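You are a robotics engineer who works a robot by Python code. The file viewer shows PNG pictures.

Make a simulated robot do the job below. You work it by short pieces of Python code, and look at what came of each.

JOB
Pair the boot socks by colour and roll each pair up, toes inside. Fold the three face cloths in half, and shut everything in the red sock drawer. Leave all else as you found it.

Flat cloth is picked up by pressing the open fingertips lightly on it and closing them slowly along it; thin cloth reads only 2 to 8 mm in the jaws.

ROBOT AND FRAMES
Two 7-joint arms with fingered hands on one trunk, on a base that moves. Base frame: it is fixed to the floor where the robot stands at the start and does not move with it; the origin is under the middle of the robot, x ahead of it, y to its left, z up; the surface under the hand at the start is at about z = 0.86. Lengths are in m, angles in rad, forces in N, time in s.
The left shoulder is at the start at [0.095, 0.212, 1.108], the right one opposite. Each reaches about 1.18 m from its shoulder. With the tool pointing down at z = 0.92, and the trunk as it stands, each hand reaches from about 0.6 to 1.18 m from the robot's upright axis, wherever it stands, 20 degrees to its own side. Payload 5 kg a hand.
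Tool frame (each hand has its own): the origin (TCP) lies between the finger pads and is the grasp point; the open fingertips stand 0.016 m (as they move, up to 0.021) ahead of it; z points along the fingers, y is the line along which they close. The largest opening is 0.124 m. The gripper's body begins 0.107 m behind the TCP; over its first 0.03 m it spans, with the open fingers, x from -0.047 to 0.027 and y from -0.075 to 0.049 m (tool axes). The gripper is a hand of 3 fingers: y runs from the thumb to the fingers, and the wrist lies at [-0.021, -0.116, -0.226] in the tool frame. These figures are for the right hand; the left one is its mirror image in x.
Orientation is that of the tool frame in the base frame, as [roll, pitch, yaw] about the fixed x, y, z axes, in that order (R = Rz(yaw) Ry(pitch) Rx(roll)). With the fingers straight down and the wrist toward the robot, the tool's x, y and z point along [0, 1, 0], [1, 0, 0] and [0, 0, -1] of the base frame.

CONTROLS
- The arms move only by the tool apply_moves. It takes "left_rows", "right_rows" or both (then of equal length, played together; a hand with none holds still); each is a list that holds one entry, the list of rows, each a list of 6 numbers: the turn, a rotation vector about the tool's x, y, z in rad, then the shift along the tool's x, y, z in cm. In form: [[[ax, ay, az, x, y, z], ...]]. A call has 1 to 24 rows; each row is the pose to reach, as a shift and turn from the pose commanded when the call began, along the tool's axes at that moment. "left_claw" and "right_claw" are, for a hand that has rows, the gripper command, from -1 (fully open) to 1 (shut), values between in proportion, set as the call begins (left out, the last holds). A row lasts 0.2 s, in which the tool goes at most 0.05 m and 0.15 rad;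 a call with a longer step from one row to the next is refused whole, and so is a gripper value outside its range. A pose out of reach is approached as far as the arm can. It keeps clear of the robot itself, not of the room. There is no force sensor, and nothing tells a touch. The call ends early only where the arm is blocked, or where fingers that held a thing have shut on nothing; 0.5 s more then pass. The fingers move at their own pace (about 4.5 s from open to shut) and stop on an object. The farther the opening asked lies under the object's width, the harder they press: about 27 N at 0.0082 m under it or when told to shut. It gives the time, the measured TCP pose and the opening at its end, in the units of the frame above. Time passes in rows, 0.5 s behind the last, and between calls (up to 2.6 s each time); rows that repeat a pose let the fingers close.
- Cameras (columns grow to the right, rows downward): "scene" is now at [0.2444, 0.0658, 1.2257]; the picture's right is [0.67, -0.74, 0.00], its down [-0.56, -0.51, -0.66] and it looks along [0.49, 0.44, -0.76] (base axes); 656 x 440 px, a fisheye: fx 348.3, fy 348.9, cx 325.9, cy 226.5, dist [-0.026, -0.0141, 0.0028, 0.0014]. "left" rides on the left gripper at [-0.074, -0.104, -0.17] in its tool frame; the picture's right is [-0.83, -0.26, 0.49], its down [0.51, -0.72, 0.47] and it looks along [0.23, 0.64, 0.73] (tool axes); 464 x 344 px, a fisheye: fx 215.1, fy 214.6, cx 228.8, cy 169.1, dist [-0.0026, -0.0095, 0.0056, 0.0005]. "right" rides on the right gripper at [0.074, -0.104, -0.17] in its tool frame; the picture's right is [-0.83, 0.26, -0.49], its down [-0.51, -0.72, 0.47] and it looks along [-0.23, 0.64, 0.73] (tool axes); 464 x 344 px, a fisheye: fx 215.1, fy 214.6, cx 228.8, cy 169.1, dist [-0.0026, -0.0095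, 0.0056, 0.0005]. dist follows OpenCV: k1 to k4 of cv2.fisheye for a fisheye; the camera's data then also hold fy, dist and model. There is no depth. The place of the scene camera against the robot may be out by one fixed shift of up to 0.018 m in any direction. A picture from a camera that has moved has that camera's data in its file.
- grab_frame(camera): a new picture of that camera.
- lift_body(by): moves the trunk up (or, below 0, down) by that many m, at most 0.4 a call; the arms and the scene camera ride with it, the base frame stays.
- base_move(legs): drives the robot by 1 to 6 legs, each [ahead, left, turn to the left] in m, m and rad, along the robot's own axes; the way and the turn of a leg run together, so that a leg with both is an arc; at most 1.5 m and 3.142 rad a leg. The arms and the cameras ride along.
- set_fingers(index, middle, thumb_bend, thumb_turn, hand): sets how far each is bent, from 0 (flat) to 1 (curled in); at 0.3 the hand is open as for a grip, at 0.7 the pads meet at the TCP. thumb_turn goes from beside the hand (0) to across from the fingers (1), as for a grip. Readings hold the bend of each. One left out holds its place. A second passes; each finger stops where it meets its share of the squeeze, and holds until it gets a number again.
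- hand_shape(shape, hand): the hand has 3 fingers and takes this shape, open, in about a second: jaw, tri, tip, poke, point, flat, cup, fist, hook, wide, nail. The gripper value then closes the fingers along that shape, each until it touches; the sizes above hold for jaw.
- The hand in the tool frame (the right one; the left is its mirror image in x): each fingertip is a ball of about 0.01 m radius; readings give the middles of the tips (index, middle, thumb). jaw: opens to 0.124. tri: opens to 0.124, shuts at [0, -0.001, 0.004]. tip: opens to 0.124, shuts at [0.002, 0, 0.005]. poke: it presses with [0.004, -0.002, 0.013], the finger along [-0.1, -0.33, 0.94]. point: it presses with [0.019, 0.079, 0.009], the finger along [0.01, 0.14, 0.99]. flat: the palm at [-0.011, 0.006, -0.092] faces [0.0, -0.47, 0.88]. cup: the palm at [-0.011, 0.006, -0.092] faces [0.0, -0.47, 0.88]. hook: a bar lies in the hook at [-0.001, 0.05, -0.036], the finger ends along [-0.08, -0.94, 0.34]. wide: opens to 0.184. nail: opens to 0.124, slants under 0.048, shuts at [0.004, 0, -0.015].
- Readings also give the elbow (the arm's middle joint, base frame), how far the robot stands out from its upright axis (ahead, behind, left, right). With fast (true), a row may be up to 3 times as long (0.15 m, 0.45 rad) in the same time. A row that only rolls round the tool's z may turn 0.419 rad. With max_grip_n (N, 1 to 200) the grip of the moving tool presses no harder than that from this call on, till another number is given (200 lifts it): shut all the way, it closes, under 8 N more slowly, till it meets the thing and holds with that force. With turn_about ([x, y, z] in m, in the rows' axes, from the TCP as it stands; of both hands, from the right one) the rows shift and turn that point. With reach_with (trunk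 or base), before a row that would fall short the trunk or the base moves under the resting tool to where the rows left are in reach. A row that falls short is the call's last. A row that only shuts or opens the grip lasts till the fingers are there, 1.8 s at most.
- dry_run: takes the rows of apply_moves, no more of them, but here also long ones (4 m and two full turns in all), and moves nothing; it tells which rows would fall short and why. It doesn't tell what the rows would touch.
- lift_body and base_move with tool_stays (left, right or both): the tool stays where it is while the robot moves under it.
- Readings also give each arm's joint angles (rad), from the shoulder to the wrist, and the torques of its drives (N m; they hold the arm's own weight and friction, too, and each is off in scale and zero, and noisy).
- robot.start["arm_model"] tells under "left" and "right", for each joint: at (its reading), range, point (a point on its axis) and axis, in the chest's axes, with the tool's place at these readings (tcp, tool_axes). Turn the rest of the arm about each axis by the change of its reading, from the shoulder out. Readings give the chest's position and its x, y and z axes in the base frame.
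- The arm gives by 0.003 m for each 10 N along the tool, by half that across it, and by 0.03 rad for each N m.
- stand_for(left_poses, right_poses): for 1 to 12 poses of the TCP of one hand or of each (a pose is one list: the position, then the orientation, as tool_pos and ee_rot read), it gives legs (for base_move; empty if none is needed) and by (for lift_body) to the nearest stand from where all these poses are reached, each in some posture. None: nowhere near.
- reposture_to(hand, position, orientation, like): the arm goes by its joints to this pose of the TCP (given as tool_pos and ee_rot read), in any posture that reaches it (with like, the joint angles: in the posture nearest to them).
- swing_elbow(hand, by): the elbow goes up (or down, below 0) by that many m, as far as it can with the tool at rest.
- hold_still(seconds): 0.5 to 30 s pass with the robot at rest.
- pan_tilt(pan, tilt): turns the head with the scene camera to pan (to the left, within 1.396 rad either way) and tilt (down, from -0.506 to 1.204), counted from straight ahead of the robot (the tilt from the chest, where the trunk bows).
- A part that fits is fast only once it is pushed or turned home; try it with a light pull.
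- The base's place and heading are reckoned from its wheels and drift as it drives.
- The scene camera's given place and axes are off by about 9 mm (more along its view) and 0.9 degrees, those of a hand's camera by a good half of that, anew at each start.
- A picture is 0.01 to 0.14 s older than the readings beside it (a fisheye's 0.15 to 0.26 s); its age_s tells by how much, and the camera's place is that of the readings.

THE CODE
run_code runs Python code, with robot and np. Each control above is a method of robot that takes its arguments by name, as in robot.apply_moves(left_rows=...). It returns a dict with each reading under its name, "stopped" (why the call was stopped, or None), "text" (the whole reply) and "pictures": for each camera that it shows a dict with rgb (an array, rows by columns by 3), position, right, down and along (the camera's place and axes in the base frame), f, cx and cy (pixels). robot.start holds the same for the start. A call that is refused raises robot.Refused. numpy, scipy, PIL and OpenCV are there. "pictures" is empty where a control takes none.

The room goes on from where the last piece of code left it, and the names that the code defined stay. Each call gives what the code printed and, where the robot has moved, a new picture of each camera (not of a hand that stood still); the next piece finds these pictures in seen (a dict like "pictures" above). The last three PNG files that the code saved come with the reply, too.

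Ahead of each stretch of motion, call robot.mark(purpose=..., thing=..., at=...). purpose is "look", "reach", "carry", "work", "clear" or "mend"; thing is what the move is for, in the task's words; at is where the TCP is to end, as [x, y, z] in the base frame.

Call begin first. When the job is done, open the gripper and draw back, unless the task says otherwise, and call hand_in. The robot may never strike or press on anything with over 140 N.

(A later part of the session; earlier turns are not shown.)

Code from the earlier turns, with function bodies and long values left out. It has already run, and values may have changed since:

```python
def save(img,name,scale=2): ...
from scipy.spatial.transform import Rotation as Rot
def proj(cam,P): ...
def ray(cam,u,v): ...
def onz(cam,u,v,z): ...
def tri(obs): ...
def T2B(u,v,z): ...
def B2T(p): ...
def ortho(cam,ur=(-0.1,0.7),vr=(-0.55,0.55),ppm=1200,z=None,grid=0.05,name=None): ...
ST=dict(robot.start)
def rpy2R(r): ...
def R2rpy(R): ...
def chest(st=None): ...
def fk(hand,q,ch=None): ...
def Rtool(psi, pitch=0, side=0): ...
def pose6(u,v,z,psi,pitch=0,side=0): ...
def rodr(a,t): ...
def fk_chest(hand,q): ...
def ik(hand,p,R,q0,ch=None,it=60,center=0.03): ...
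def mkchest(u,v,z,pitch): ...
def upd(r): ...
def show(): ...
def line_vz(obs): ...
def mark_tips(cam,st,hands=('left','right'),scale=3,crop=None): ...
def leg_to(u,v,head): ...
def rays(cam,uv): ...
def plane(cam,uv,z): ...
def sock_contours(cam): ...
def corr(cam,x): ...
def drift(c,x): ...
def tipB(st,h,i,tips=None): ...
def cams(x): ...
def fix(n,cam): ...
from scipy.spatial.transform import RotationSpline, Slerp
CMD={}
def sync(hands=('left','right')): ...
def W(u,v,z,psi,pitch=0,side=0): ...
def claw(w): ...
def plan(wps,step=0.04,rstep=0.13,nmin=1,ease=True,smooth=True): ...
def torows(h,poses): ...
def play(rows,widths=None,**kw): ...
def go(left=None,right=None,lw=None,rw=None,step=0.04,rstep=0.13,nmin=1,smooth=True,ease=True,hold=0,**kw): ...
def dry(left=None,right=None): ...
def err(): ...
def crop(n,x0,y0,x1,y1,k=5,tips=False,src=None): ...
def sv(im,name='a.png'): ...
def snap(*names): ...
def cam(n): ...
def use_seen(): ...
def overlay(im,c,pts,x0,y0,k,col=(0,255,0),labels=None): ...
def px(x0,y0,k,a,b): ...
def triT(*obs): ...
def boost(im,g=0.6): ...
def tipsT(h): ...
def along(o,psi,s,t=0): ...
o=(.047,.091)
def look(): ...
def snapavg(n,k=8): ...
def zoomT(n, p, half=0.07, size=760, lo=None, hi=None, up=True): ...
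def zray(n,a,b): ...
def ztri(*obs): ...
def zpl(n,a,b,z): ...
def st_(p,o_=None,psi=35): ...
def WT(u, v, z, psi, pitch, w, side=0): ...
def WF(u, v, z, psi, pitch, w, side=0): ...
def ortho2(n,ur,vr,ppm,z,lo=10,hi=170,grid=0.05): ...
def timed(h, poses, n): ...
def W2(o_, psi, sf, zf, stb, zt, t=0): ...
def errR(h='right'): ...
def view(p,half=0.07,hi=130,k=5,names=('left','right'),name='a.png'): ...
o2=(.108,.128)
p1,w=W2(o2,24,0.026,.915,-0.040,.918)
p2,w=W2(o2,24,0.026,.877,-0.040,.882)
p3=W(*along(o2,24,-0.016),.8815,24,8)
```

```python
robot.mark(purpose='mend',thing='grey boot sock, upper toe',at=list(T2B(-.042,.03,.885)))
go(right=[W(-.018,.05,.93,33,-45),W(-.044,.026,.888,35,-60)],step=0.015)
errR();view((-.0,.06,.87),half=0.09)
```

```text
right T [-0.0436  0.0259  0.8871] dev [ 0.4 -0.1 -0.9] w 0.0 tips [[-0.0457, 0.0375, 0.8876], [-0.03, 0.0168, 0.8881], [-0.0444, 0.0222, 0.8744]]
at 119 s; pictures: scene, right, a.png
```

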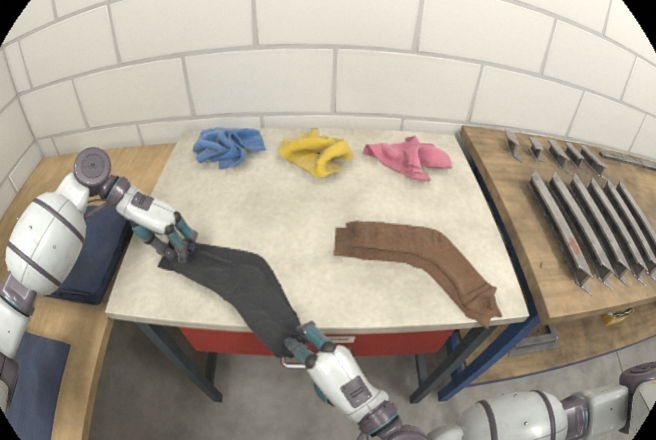

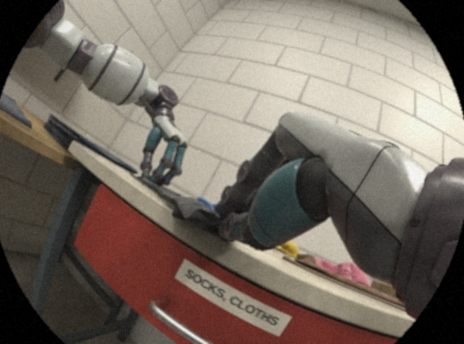

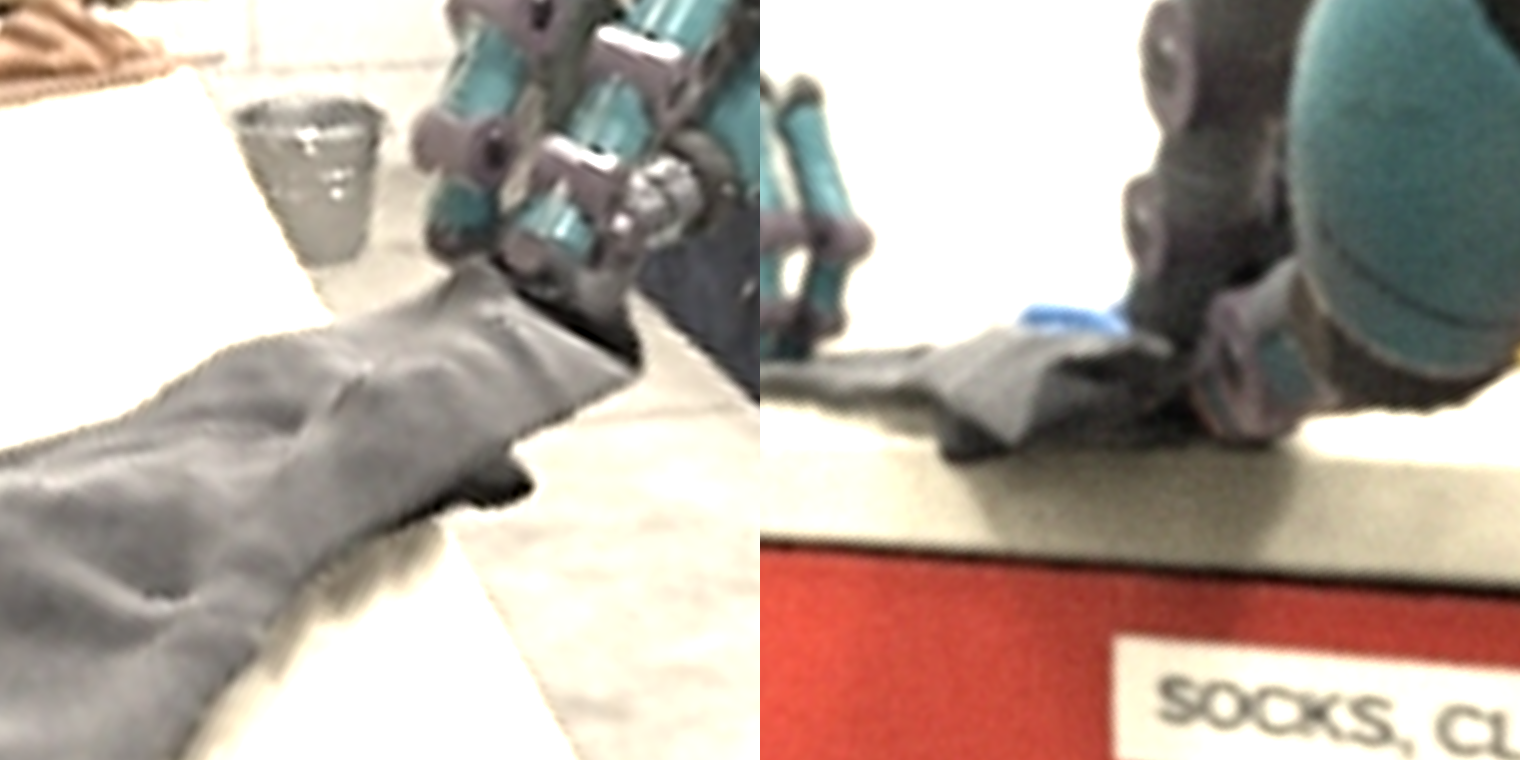

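```python
snapavg('scene',4)
sv(np.hstack([ortho2('scene',(-0.08,0.22),(-0.02,0.38),1900,0.868),ortho2('left',(-0.08,0.22),(-0.02,0.38),1900,0.865)]),'b.png')
sv(np.hstack([zoomT('scene',(0,.06,.87),half=0.07,lo=10,hi=130),zoomT('right',(0,.06,.87),half=0.055,lo=5,hi=110)]))
```

```text
at 119 s; pictures: b.png, a.png
```

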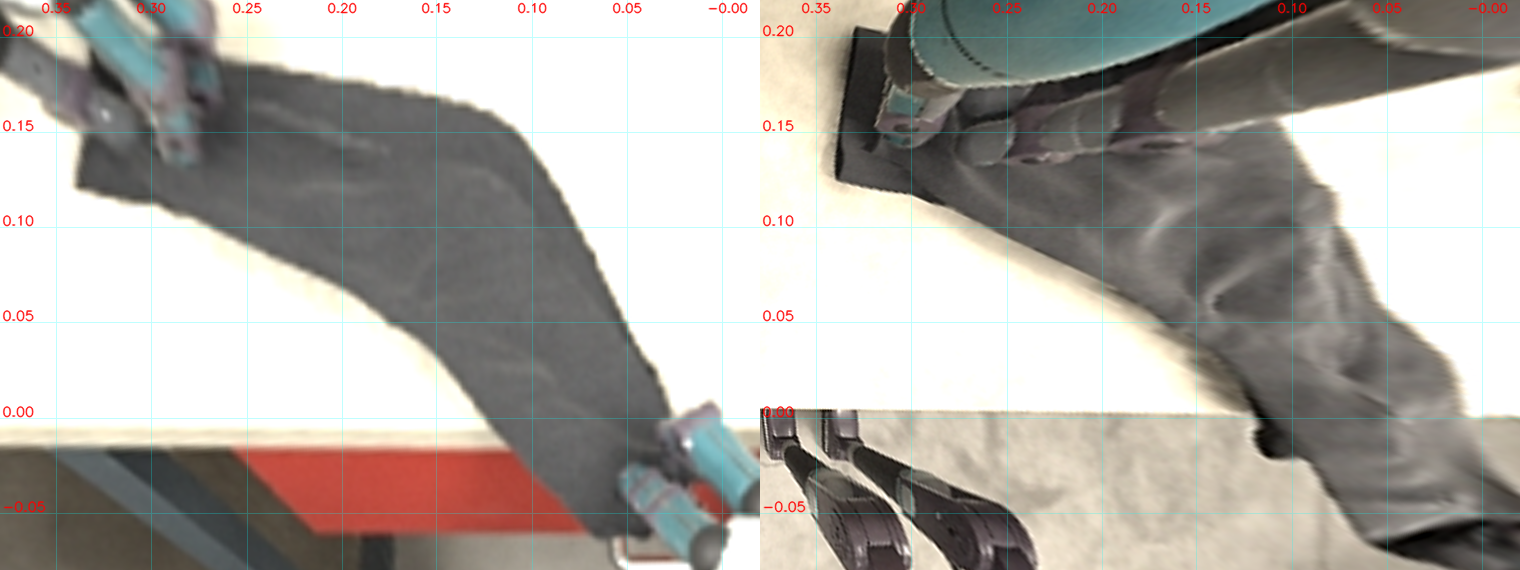

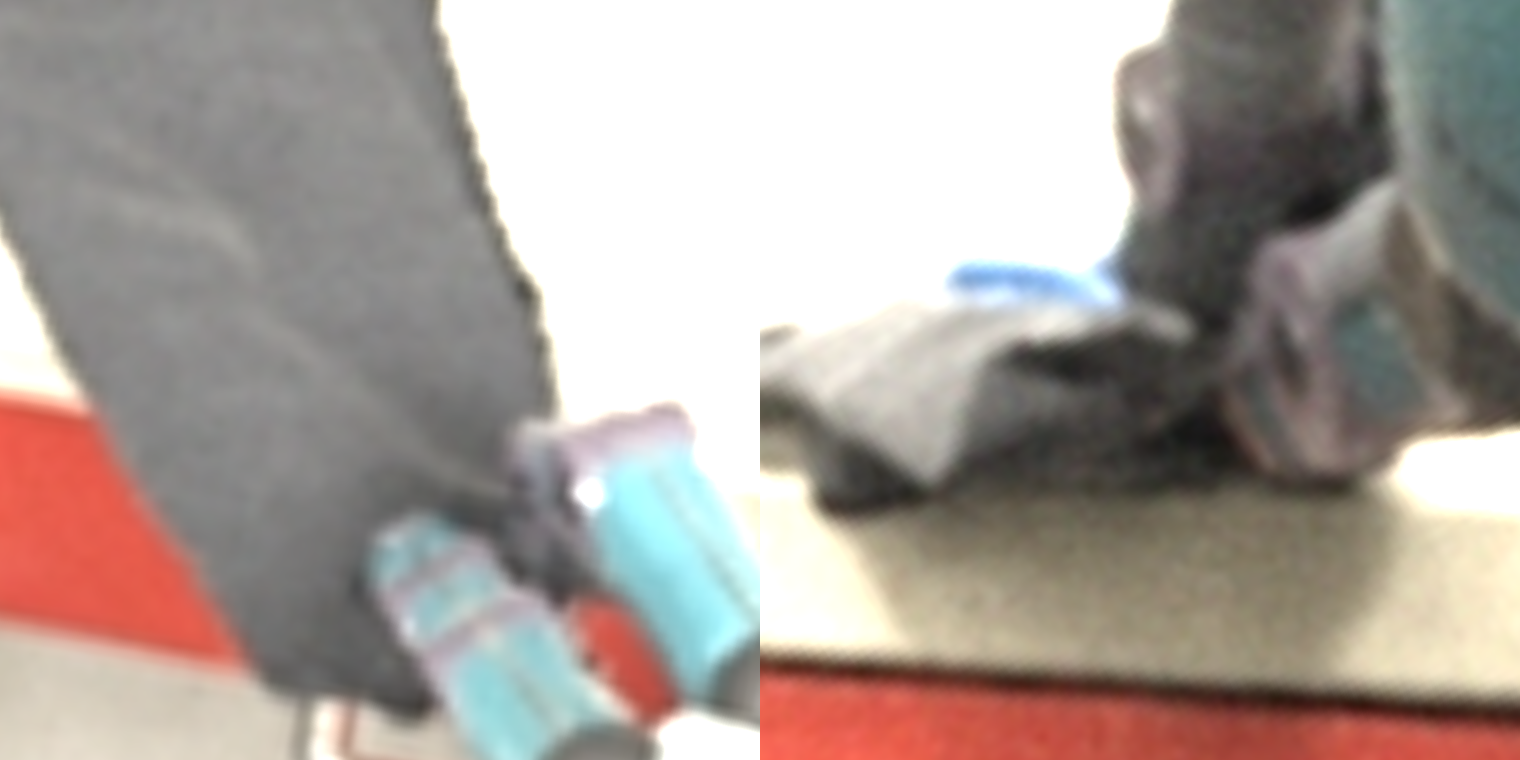

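```python
robot.mark(purpose='work',thing='grey boot socks, rolling',at=list(T2B(*along(o,35,-0.012),.900)))
go(right=[W(*along(o,35,-0.100),.912,33,-30),W(*along(o,35,-0.072),.934,31,5),W(*along(o,35,-0.040),.930,30,30),W(*along(o,35,-0.012),.902,30,38)],step=0.014,rstep=0.13)
errR();view((.02,.07,.88),half=0.08,names=('left','right','scene'))
```

```text
right T [0.0373 0.0839 0.9013] dev [ 0.1 -0.2 -0.7] w 0.0 tips [[0.0318, 0.0936, 0.895], [0.0452, 0.0708, 0.8954], [0.0286, 0.0768, 0.9045]]
at 122 s; pictures: scene, right, a.png
```

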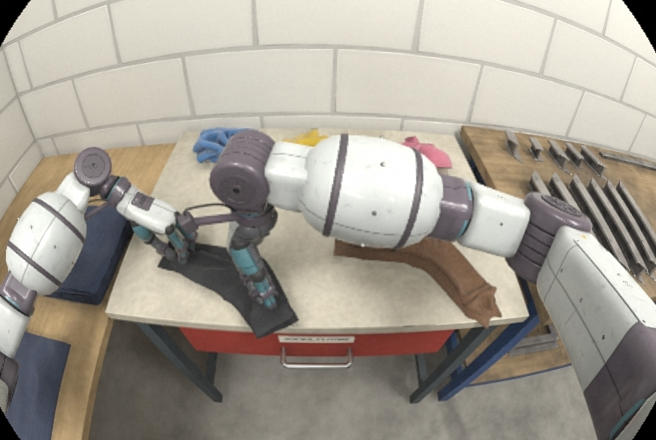

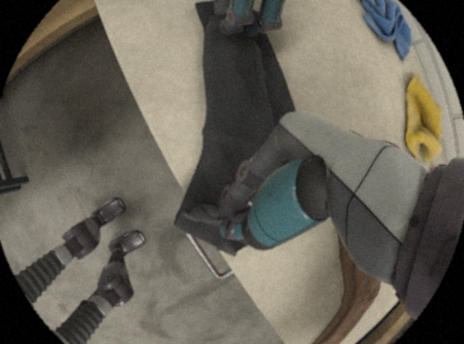

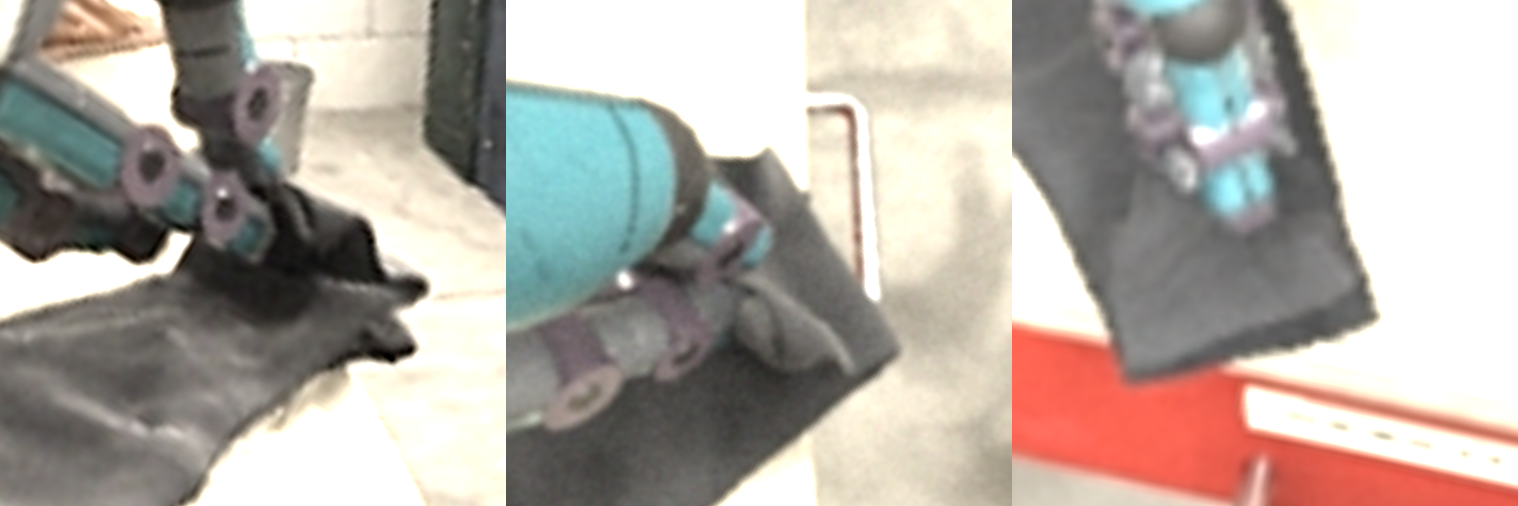

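```python
robot.mark(purpose='work',thing='grey boot socks, rolling',at=list(T2B(*along(o,35,-0.04),.884)))
o3=along(o,35,-0.012)
p1,w=W2(o3,30,0.040,.887,-0.010,.894)
play({'right':timed('right',[p1],[6])},{'right':w})
p2,_=W2(o3,29,0.032,.908,-0.018,.914);p3,_=W2(o3,28,-0.002,.910,-0.052,.914);p4,_=W2(o3,27,0.0,.8755,-0.050,.882)
go(right=[p2,p3,p4],step=0.012)
errR();view((.02,.07,.88),half=0.08,names=('left','right'))
r=dry(left=[W(.221,.186,.8765,-120,-8)],right=[WF(.012,.04,.8755,12,7,w),WF(.012,.04,.8755,12,-70,0.06),W(.0,.04,.93,12,40)])
```

```text
right T [0.0149 0.0726 0.8836] dev [-0.5 -0.4  0.4] w 0.0316 tips [[0.0324, 0.0917, 0.8759], [0.0431, 0.0692, 0.8752], [-0.0086, 0.0605, 0.8831]]
Traceback (most recent call last):
  File "code52", line 9, in <module>
    r=dry(left=[W(.221,.186,.8765,-120,-8)],right=[WF(.012,.04,.8755,12,7,w),WF(.012,.04,.8755,12,-70,0.06),W(.0,.04,.93,12,40)])
  File "code12", line 55, in dry
    r=robot.dry_run(**args);print(r['text'][:700]);return r
Refused: give rows for one hand, or as many for the one as for the other
at 127 s; pictures: scene, right, a.png
```

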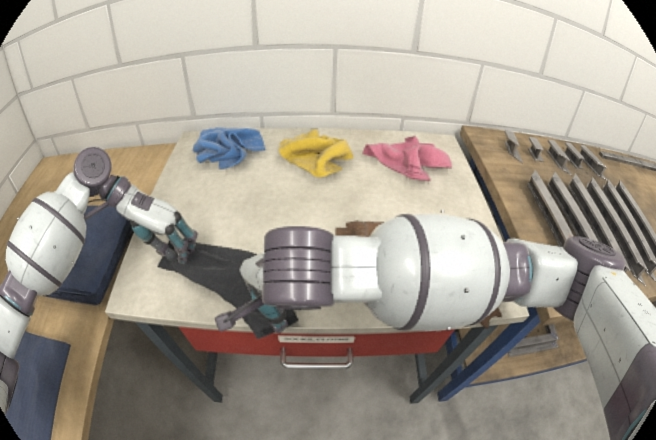

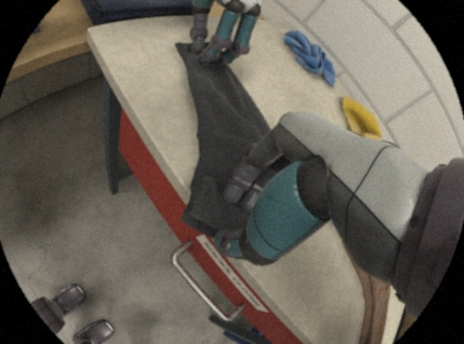

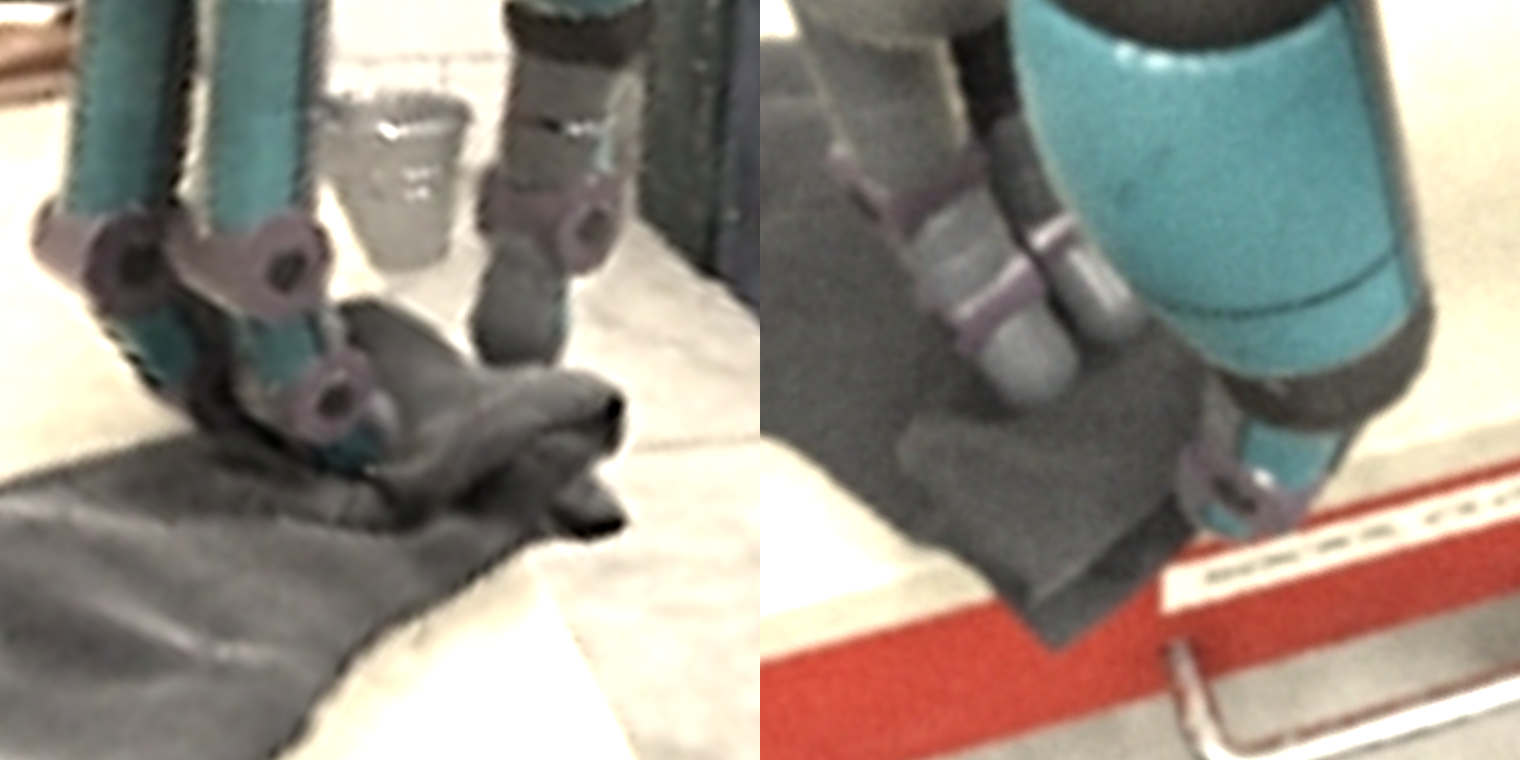

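```python
w=0.03
r=dry(left=[W(.221,.186,.875,-120,-5)]);r=dry(right=[WF(.012,.04,.8735,10,7,w),WF(.012,.04,.8755,10,-70,0.06),W(.0,.04,.93,10,40)])
robot.mark(purpose='work',thing='grey boot socks, rolling',at=list(T2B(-.012,.035,.88)))
fR=(np.array(tipsT('right')[0])+np.array(tipsT('right')[1]))/2
go(left=[W(.150,.290,.875,-95,-5),W(.192,.242,.875,-108,-5),W(.221,.186,.875,-120,-5)],
   right=[WF(.0372,.0841,.873,27,7.5,w),WF(.026,.062,.873,19,7.5,w),WF(.013,.042,.873,10,7.5,w)],step=0.016,rstep=0.08)
err();view((.0,.04,.875),half=0.08,names=('left','right'))
snapavg('scene',3)
sv(np.hstack([ortho2('scene',(-0.08,0.30),(-0.06,0.30),1900,0.868),ortho2('right',(-0.08,0.30),(-0.06,0.30),1900,0.868)]),'b.png')
```

```text
every row is in reach
left fingertips at the last pose, as now bent (base frame): [[0.643, 0.604, 0.872], [0.666, 0.6, 0.872], [0.657, 0.633, 0.871]]
every row is in reach
right fingertips at the last pose, as now bent (base frame): [[0.503, 0.422, 0.911], [0.516, 0.401, 0.91], [0.475, 0.395, 0.944]]
left T [0.2202 0.1856 0.8779] dev mm [-0.8 -0.4  2.9] rot [-0.    -0.003  0.001] w 0.0129 tips z [0.874, 0.8744, 0.8739] tq [39.42, 9.48, 12.12, 7.28, -0.05, 0.23, -0.14]
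right T [-0.0113  0.0379  0.8822] dev mm [-0.5  0.1  1. ] rot [-0.005  0.004 -0.005] w 0.0316 tips z [0.8747, 0.8739, 0.8817] tq [22.46, 1.5, 7.62, -0.08, -0.42, -0.27, -0.46]
at 130 s; pictures: scene, right, left, a.png, b.png
```

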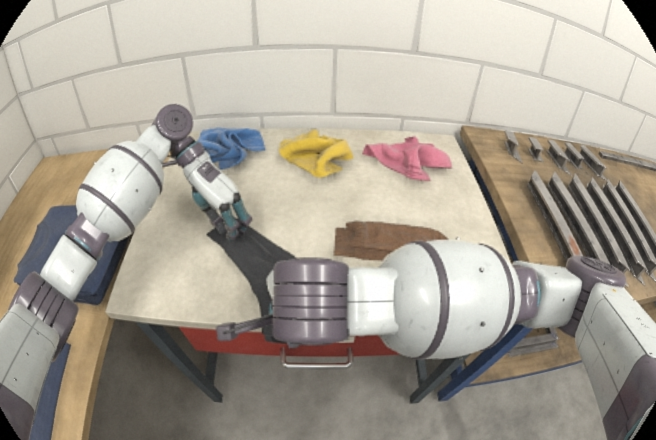

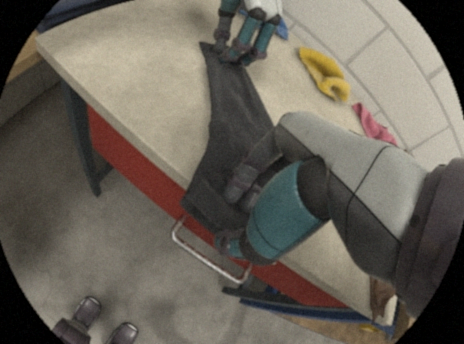

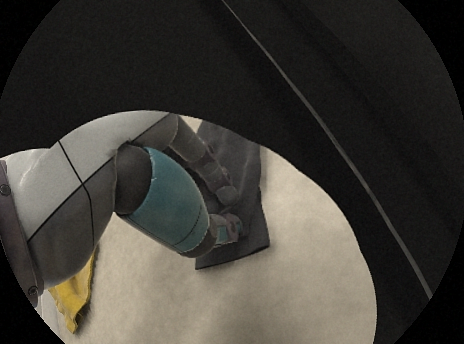

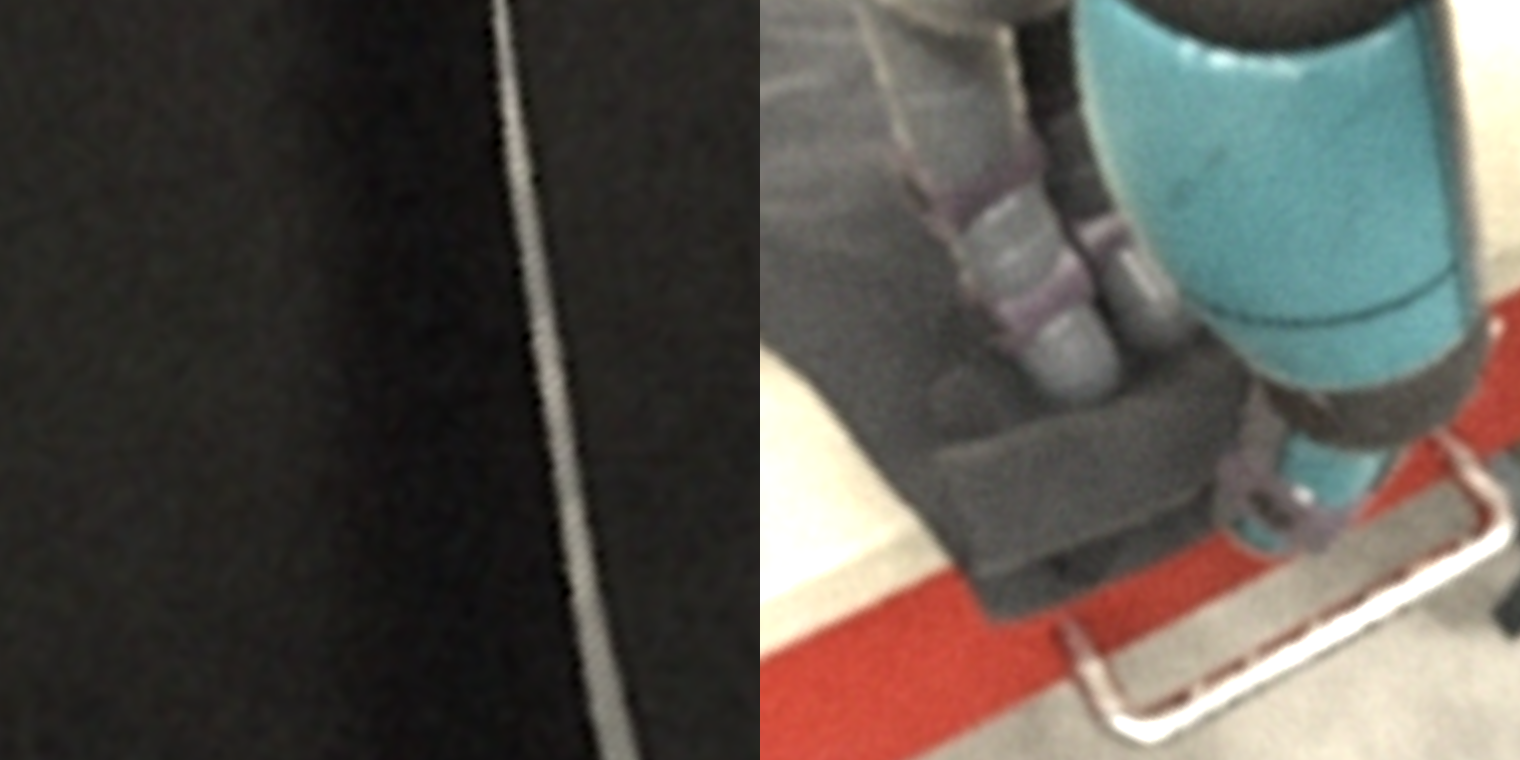

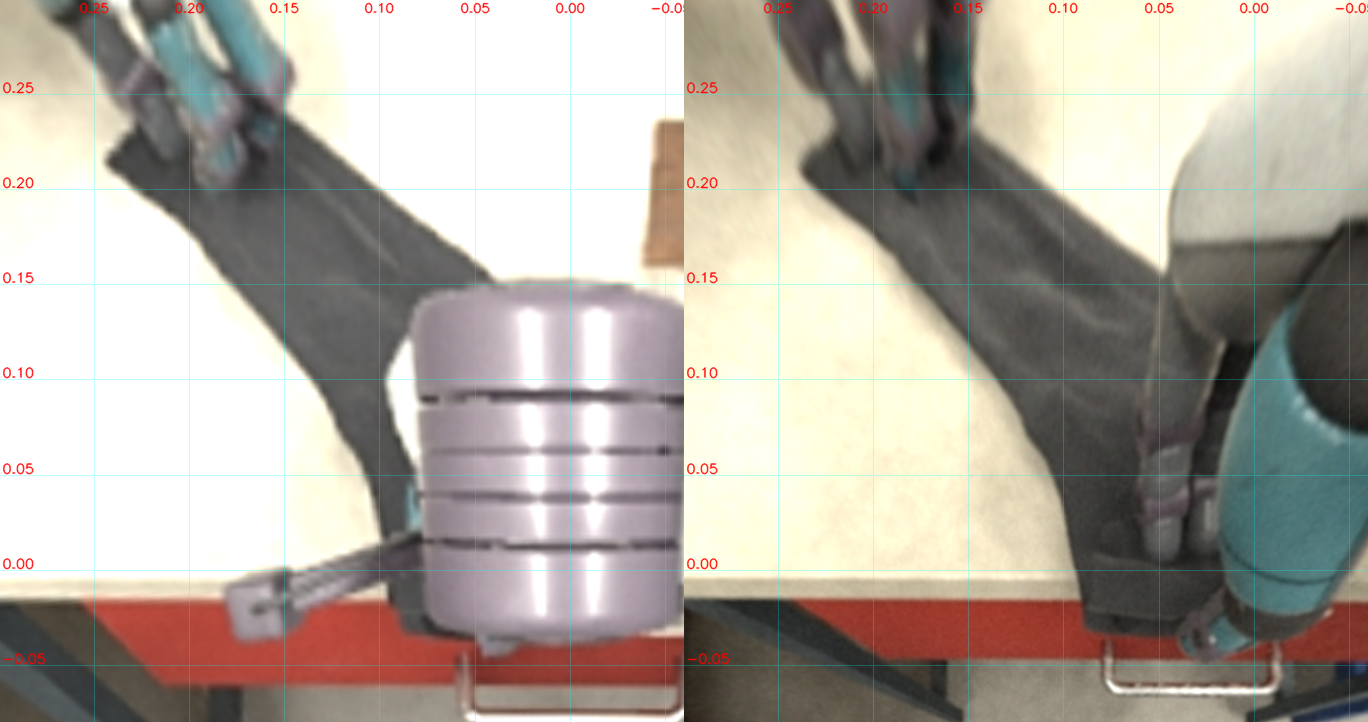

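```python
robot.mark(purpose='reach',thing='grey boot socks, doubled toes',at=list(T2B(-.003,.045,.845)))
w=0.05
go(left=[W(.221,.186,.895,-120,-5),W(.205,.20,.925,-112,-10),W(.16,.245,.935,-100,-15),W(.12,.27,.93,-90,-20)],
   right=[WF(.013,.042,.875,10,7,0.04),WF(.013,.043,.875,9,-5,w),WF(.013,.044,.875,8,-35,w),WF(.013,.045,.875,7,-63,w)],lw=0.03,rw=w,step=0.012,rstep=0.13)
errR();view((.0,.045,.865),half=0.07,names=('left','right'),hi=170)
```

```text
right T [-0.0069  0.0421  0.8465] dev [ 0.3 -0.4  0.4] w 0.0507 tips [[0.0119, 0.0523, 0.8758], [0.0147, 0.0281, 0.8746], [-0.0199, 0.0401, 0.8125]]
at 133 s; pictures: scene, right, left, a.png
```

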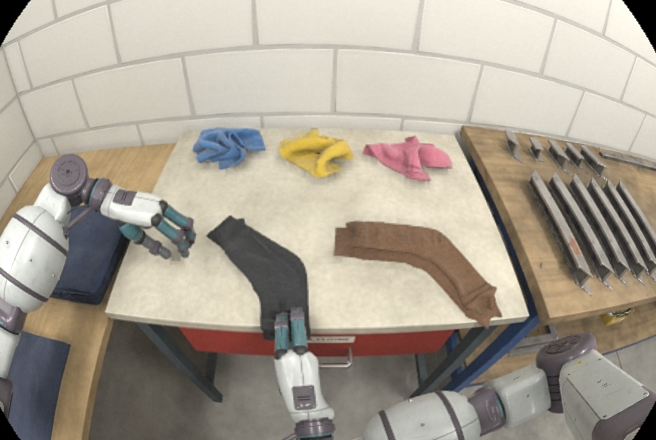

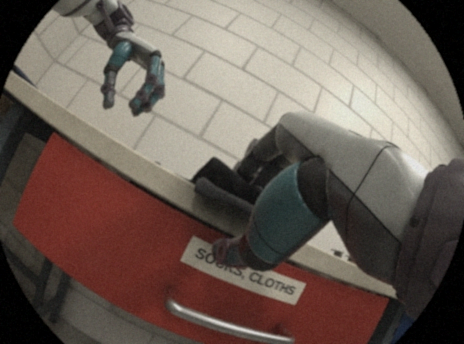

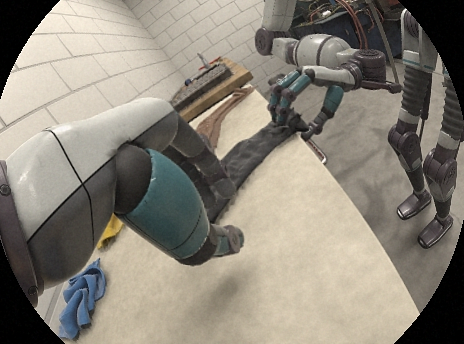

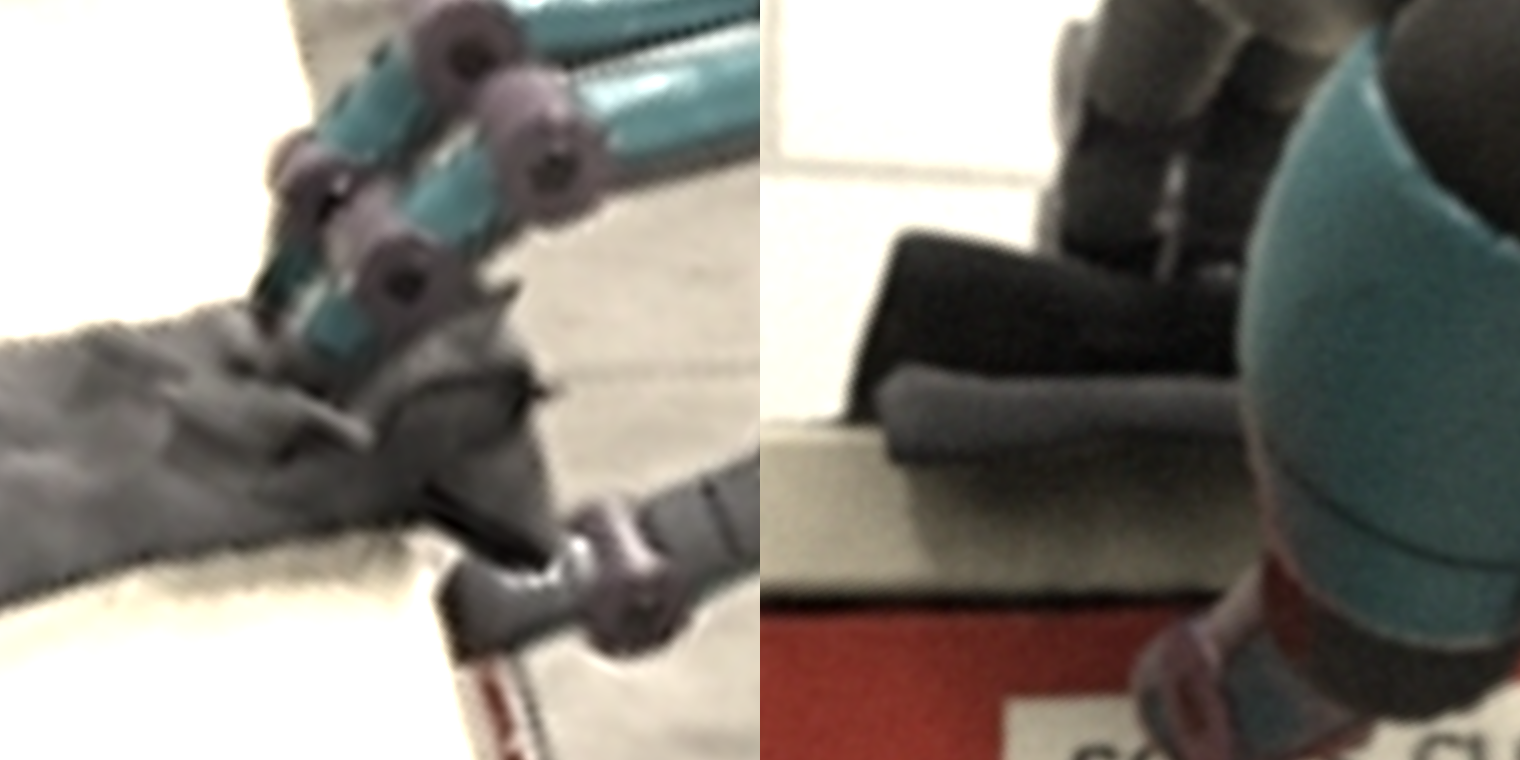

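```python
oe=(0.0,0.045)
robot.mark(purpose='work',thing='grey boot socks, rolling',at=list(T2B(0.0,.047,.922)))
pB,_=W2(oe,7,0.011,.875,-0.017,.840);pC,_=W2(oe,7,0.004,.880,-0.015,.857);pD=WT(-.011,.044,.868,7,-60,0)
play({'right':timed('right',[pB,pC,pD,pD],[4,3,3,2])},{'right':0})
errR();print(ST['right_fingertips'])
go(right=[W(-.006,.045,.903,8,-38),W(-.002,.046,.925,9,0)],step=0.014,rstep=0.14)
errR();view((.0,.045,.895),half=0.07,names=('left','right'),hi=150)
```

```text
right T [-0.0093  0.0444  0.8785] dev [ 0.2  0.2 -0.2] w 0.0 tips [[-0.0015, 0.0514, 0.8836], [0.0005, 0.0285, 0.8796], [-0.0134, 0.0426, 0.8638]]
[[0.006, 0.0087, 0.0048], [-0.017, 0.0049, 0.0061], [-0.0013, -0.0149, 0.0037]]
right T [-0.0021  0.0457  0.9249] dev [-0.1 -0.3 -0.1] w 0.0 tips [[0.0036, 0.0516, 0.9204], [0.0034, 0.0291, 0.9204], [-0.0179, 0.0419, 0.9204]]
at 139 s; pictures: scene, right, a.png
```

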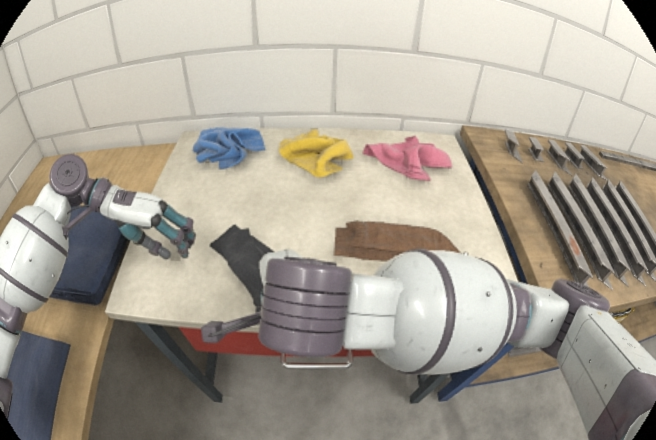

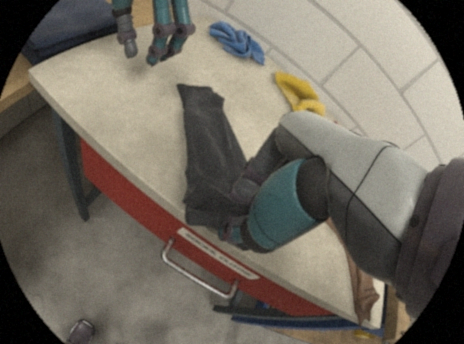

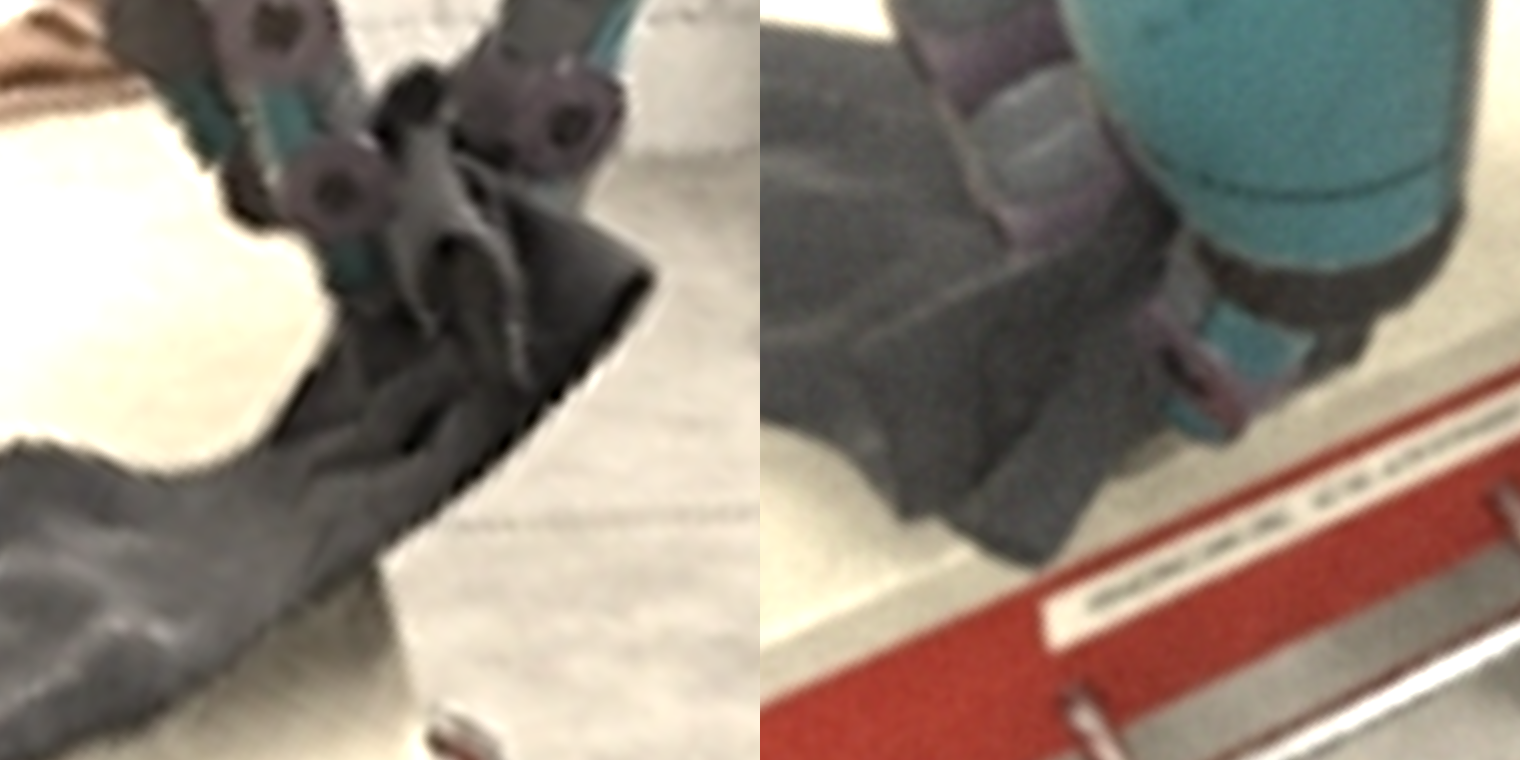

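```python
robot.mark(purpose='work',thing='grey boot socks, rolling',at=list(T2B(0.036,.052,.898)))
r=dry(right=[W(.036,.052,.90,12,50)])
go(right=[W(.012,.048,.922,10,30),W(.036,.053,.899,12,48)],step=0.012,rstep=0.13)
errR();view((.025,.05,.88),half=0.075,names=('left','right','scene'),hi=150)
```

```text
every row is in reach
right fingertips at the last pose, as now bent (base frame): [[0.522, 0.435, 0.891], [0.532, 0.415, 0.894], [0.513, 0.422, 0.909]]
right T [0.0364 0.0524 0.8992] dev [ 0.4 -0.6  0.2] w 0.0 tips [[0.0364, 0.0576, 0.8913], [0.0386, 0.0353, 0.8941], [0.0211, 0.049, 0.9082]]
at 141 s; pictures: scene, right, a.png
```

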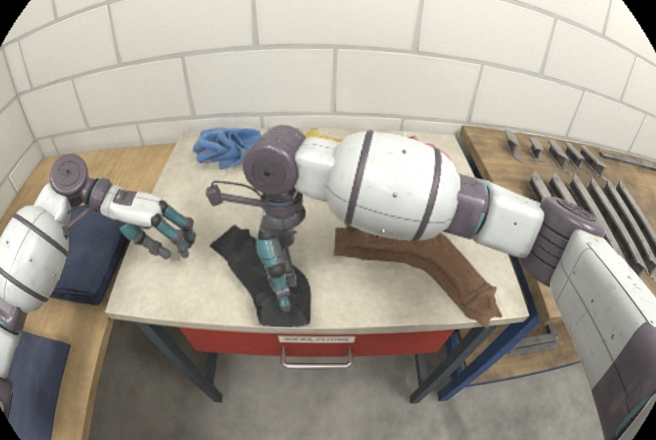

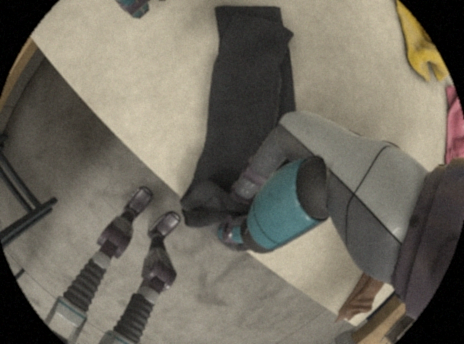

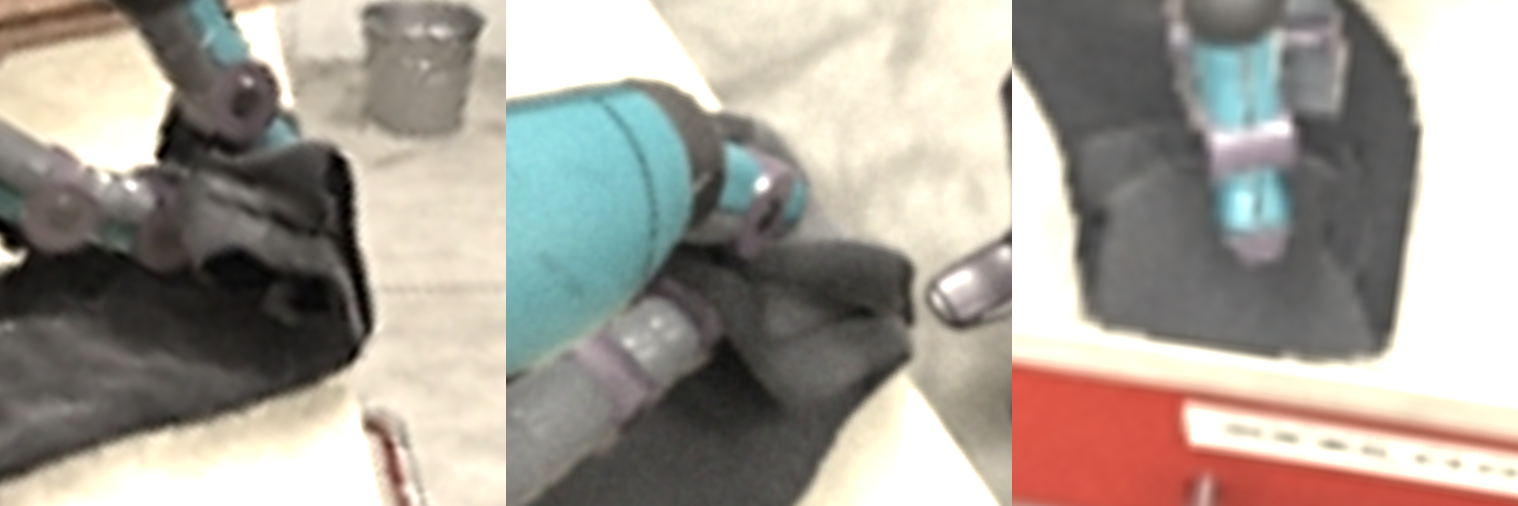

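```python
oe=(0.0,0.045)
robot.mark(purpose='work',thing='grey boot socks, rolling',at=list(T2B(0.06,.06,.889)))
go(right=W(.048,.056,.896,13,46),step=0.008,ease=False)
p1,_=W2(oe,13,0.068,.885,0.034,.897);p2,w=W2(oe,13,0.094,.883,0.034,.886)
play({'right':timed('right',[p1,p2],[3,4])},{'right':w})
errR();view((.035,.055,.875),half=0.075,names=('left','right'),hi=150)
```

```text
Traceback (most recent call last):
  File "code57", line 6, in <module>
    play({'right':timed('right',[p1,p2],[3,4])},{'right':w})
    ~~~~^^^^^^^^^^^^^^^^^^^^^^^^^^^^^^^^^^^^^^^^^^^^^^^^^^^^
  File "code12", line 41, in play
    r=upd(robot.apply_moves(**args,**kw))
          ~~~~~~~~~~~~~~~~~^^^^^^^^^^^^^
Refused: row 1 steps farther than a row can; nothing moved
at 143 s; pictures: scene, right
```

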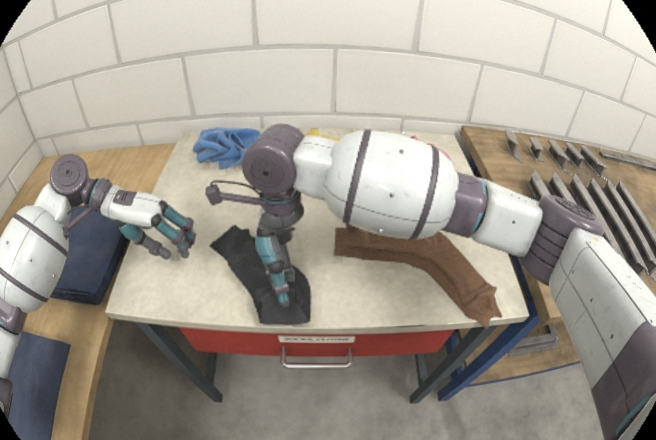

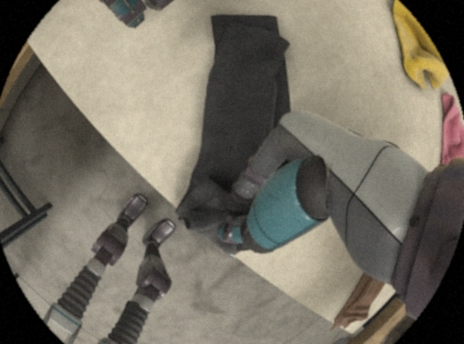

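```python
def timed(h,poses,n):
    out=[];prev=CMD[h]
    for P,k in zip(poses,n):
        Rs=Rot.from_matrix([prev[1],P[1]]);sl=Slerp([0,1],Rs)
        k=max(k,int(np.ceil((Rs[0].inv()*Rs[1]).magnitude()/0.147)),int(np.ceil(np.linalg.norm(P[0]-prev[0])/0.048)))
        out+=[(prev[0]+(P[0]-prev[0])*(i+1)/k,sl((i+1)/k).as_matrix()) for i in range(k)];prev=P
    return out
play({'right':timed('right',[p1,p2],[3,4])},{'right':w})
errR();view((.035,.055,.875),half=0.075,names=('left','right'),hi=150)
```

```text
right T [0.0623 0.0596 0.8888] dev [-0.3  0.1 -0.2] w 0.0411 tips [[0.0887, 0.0737, 0.8817], [0.0943, 0.0521, 0.883], [0.0314, 0.0525, 0.886]]
at 147 s; pictures: scene, right, a.png
```

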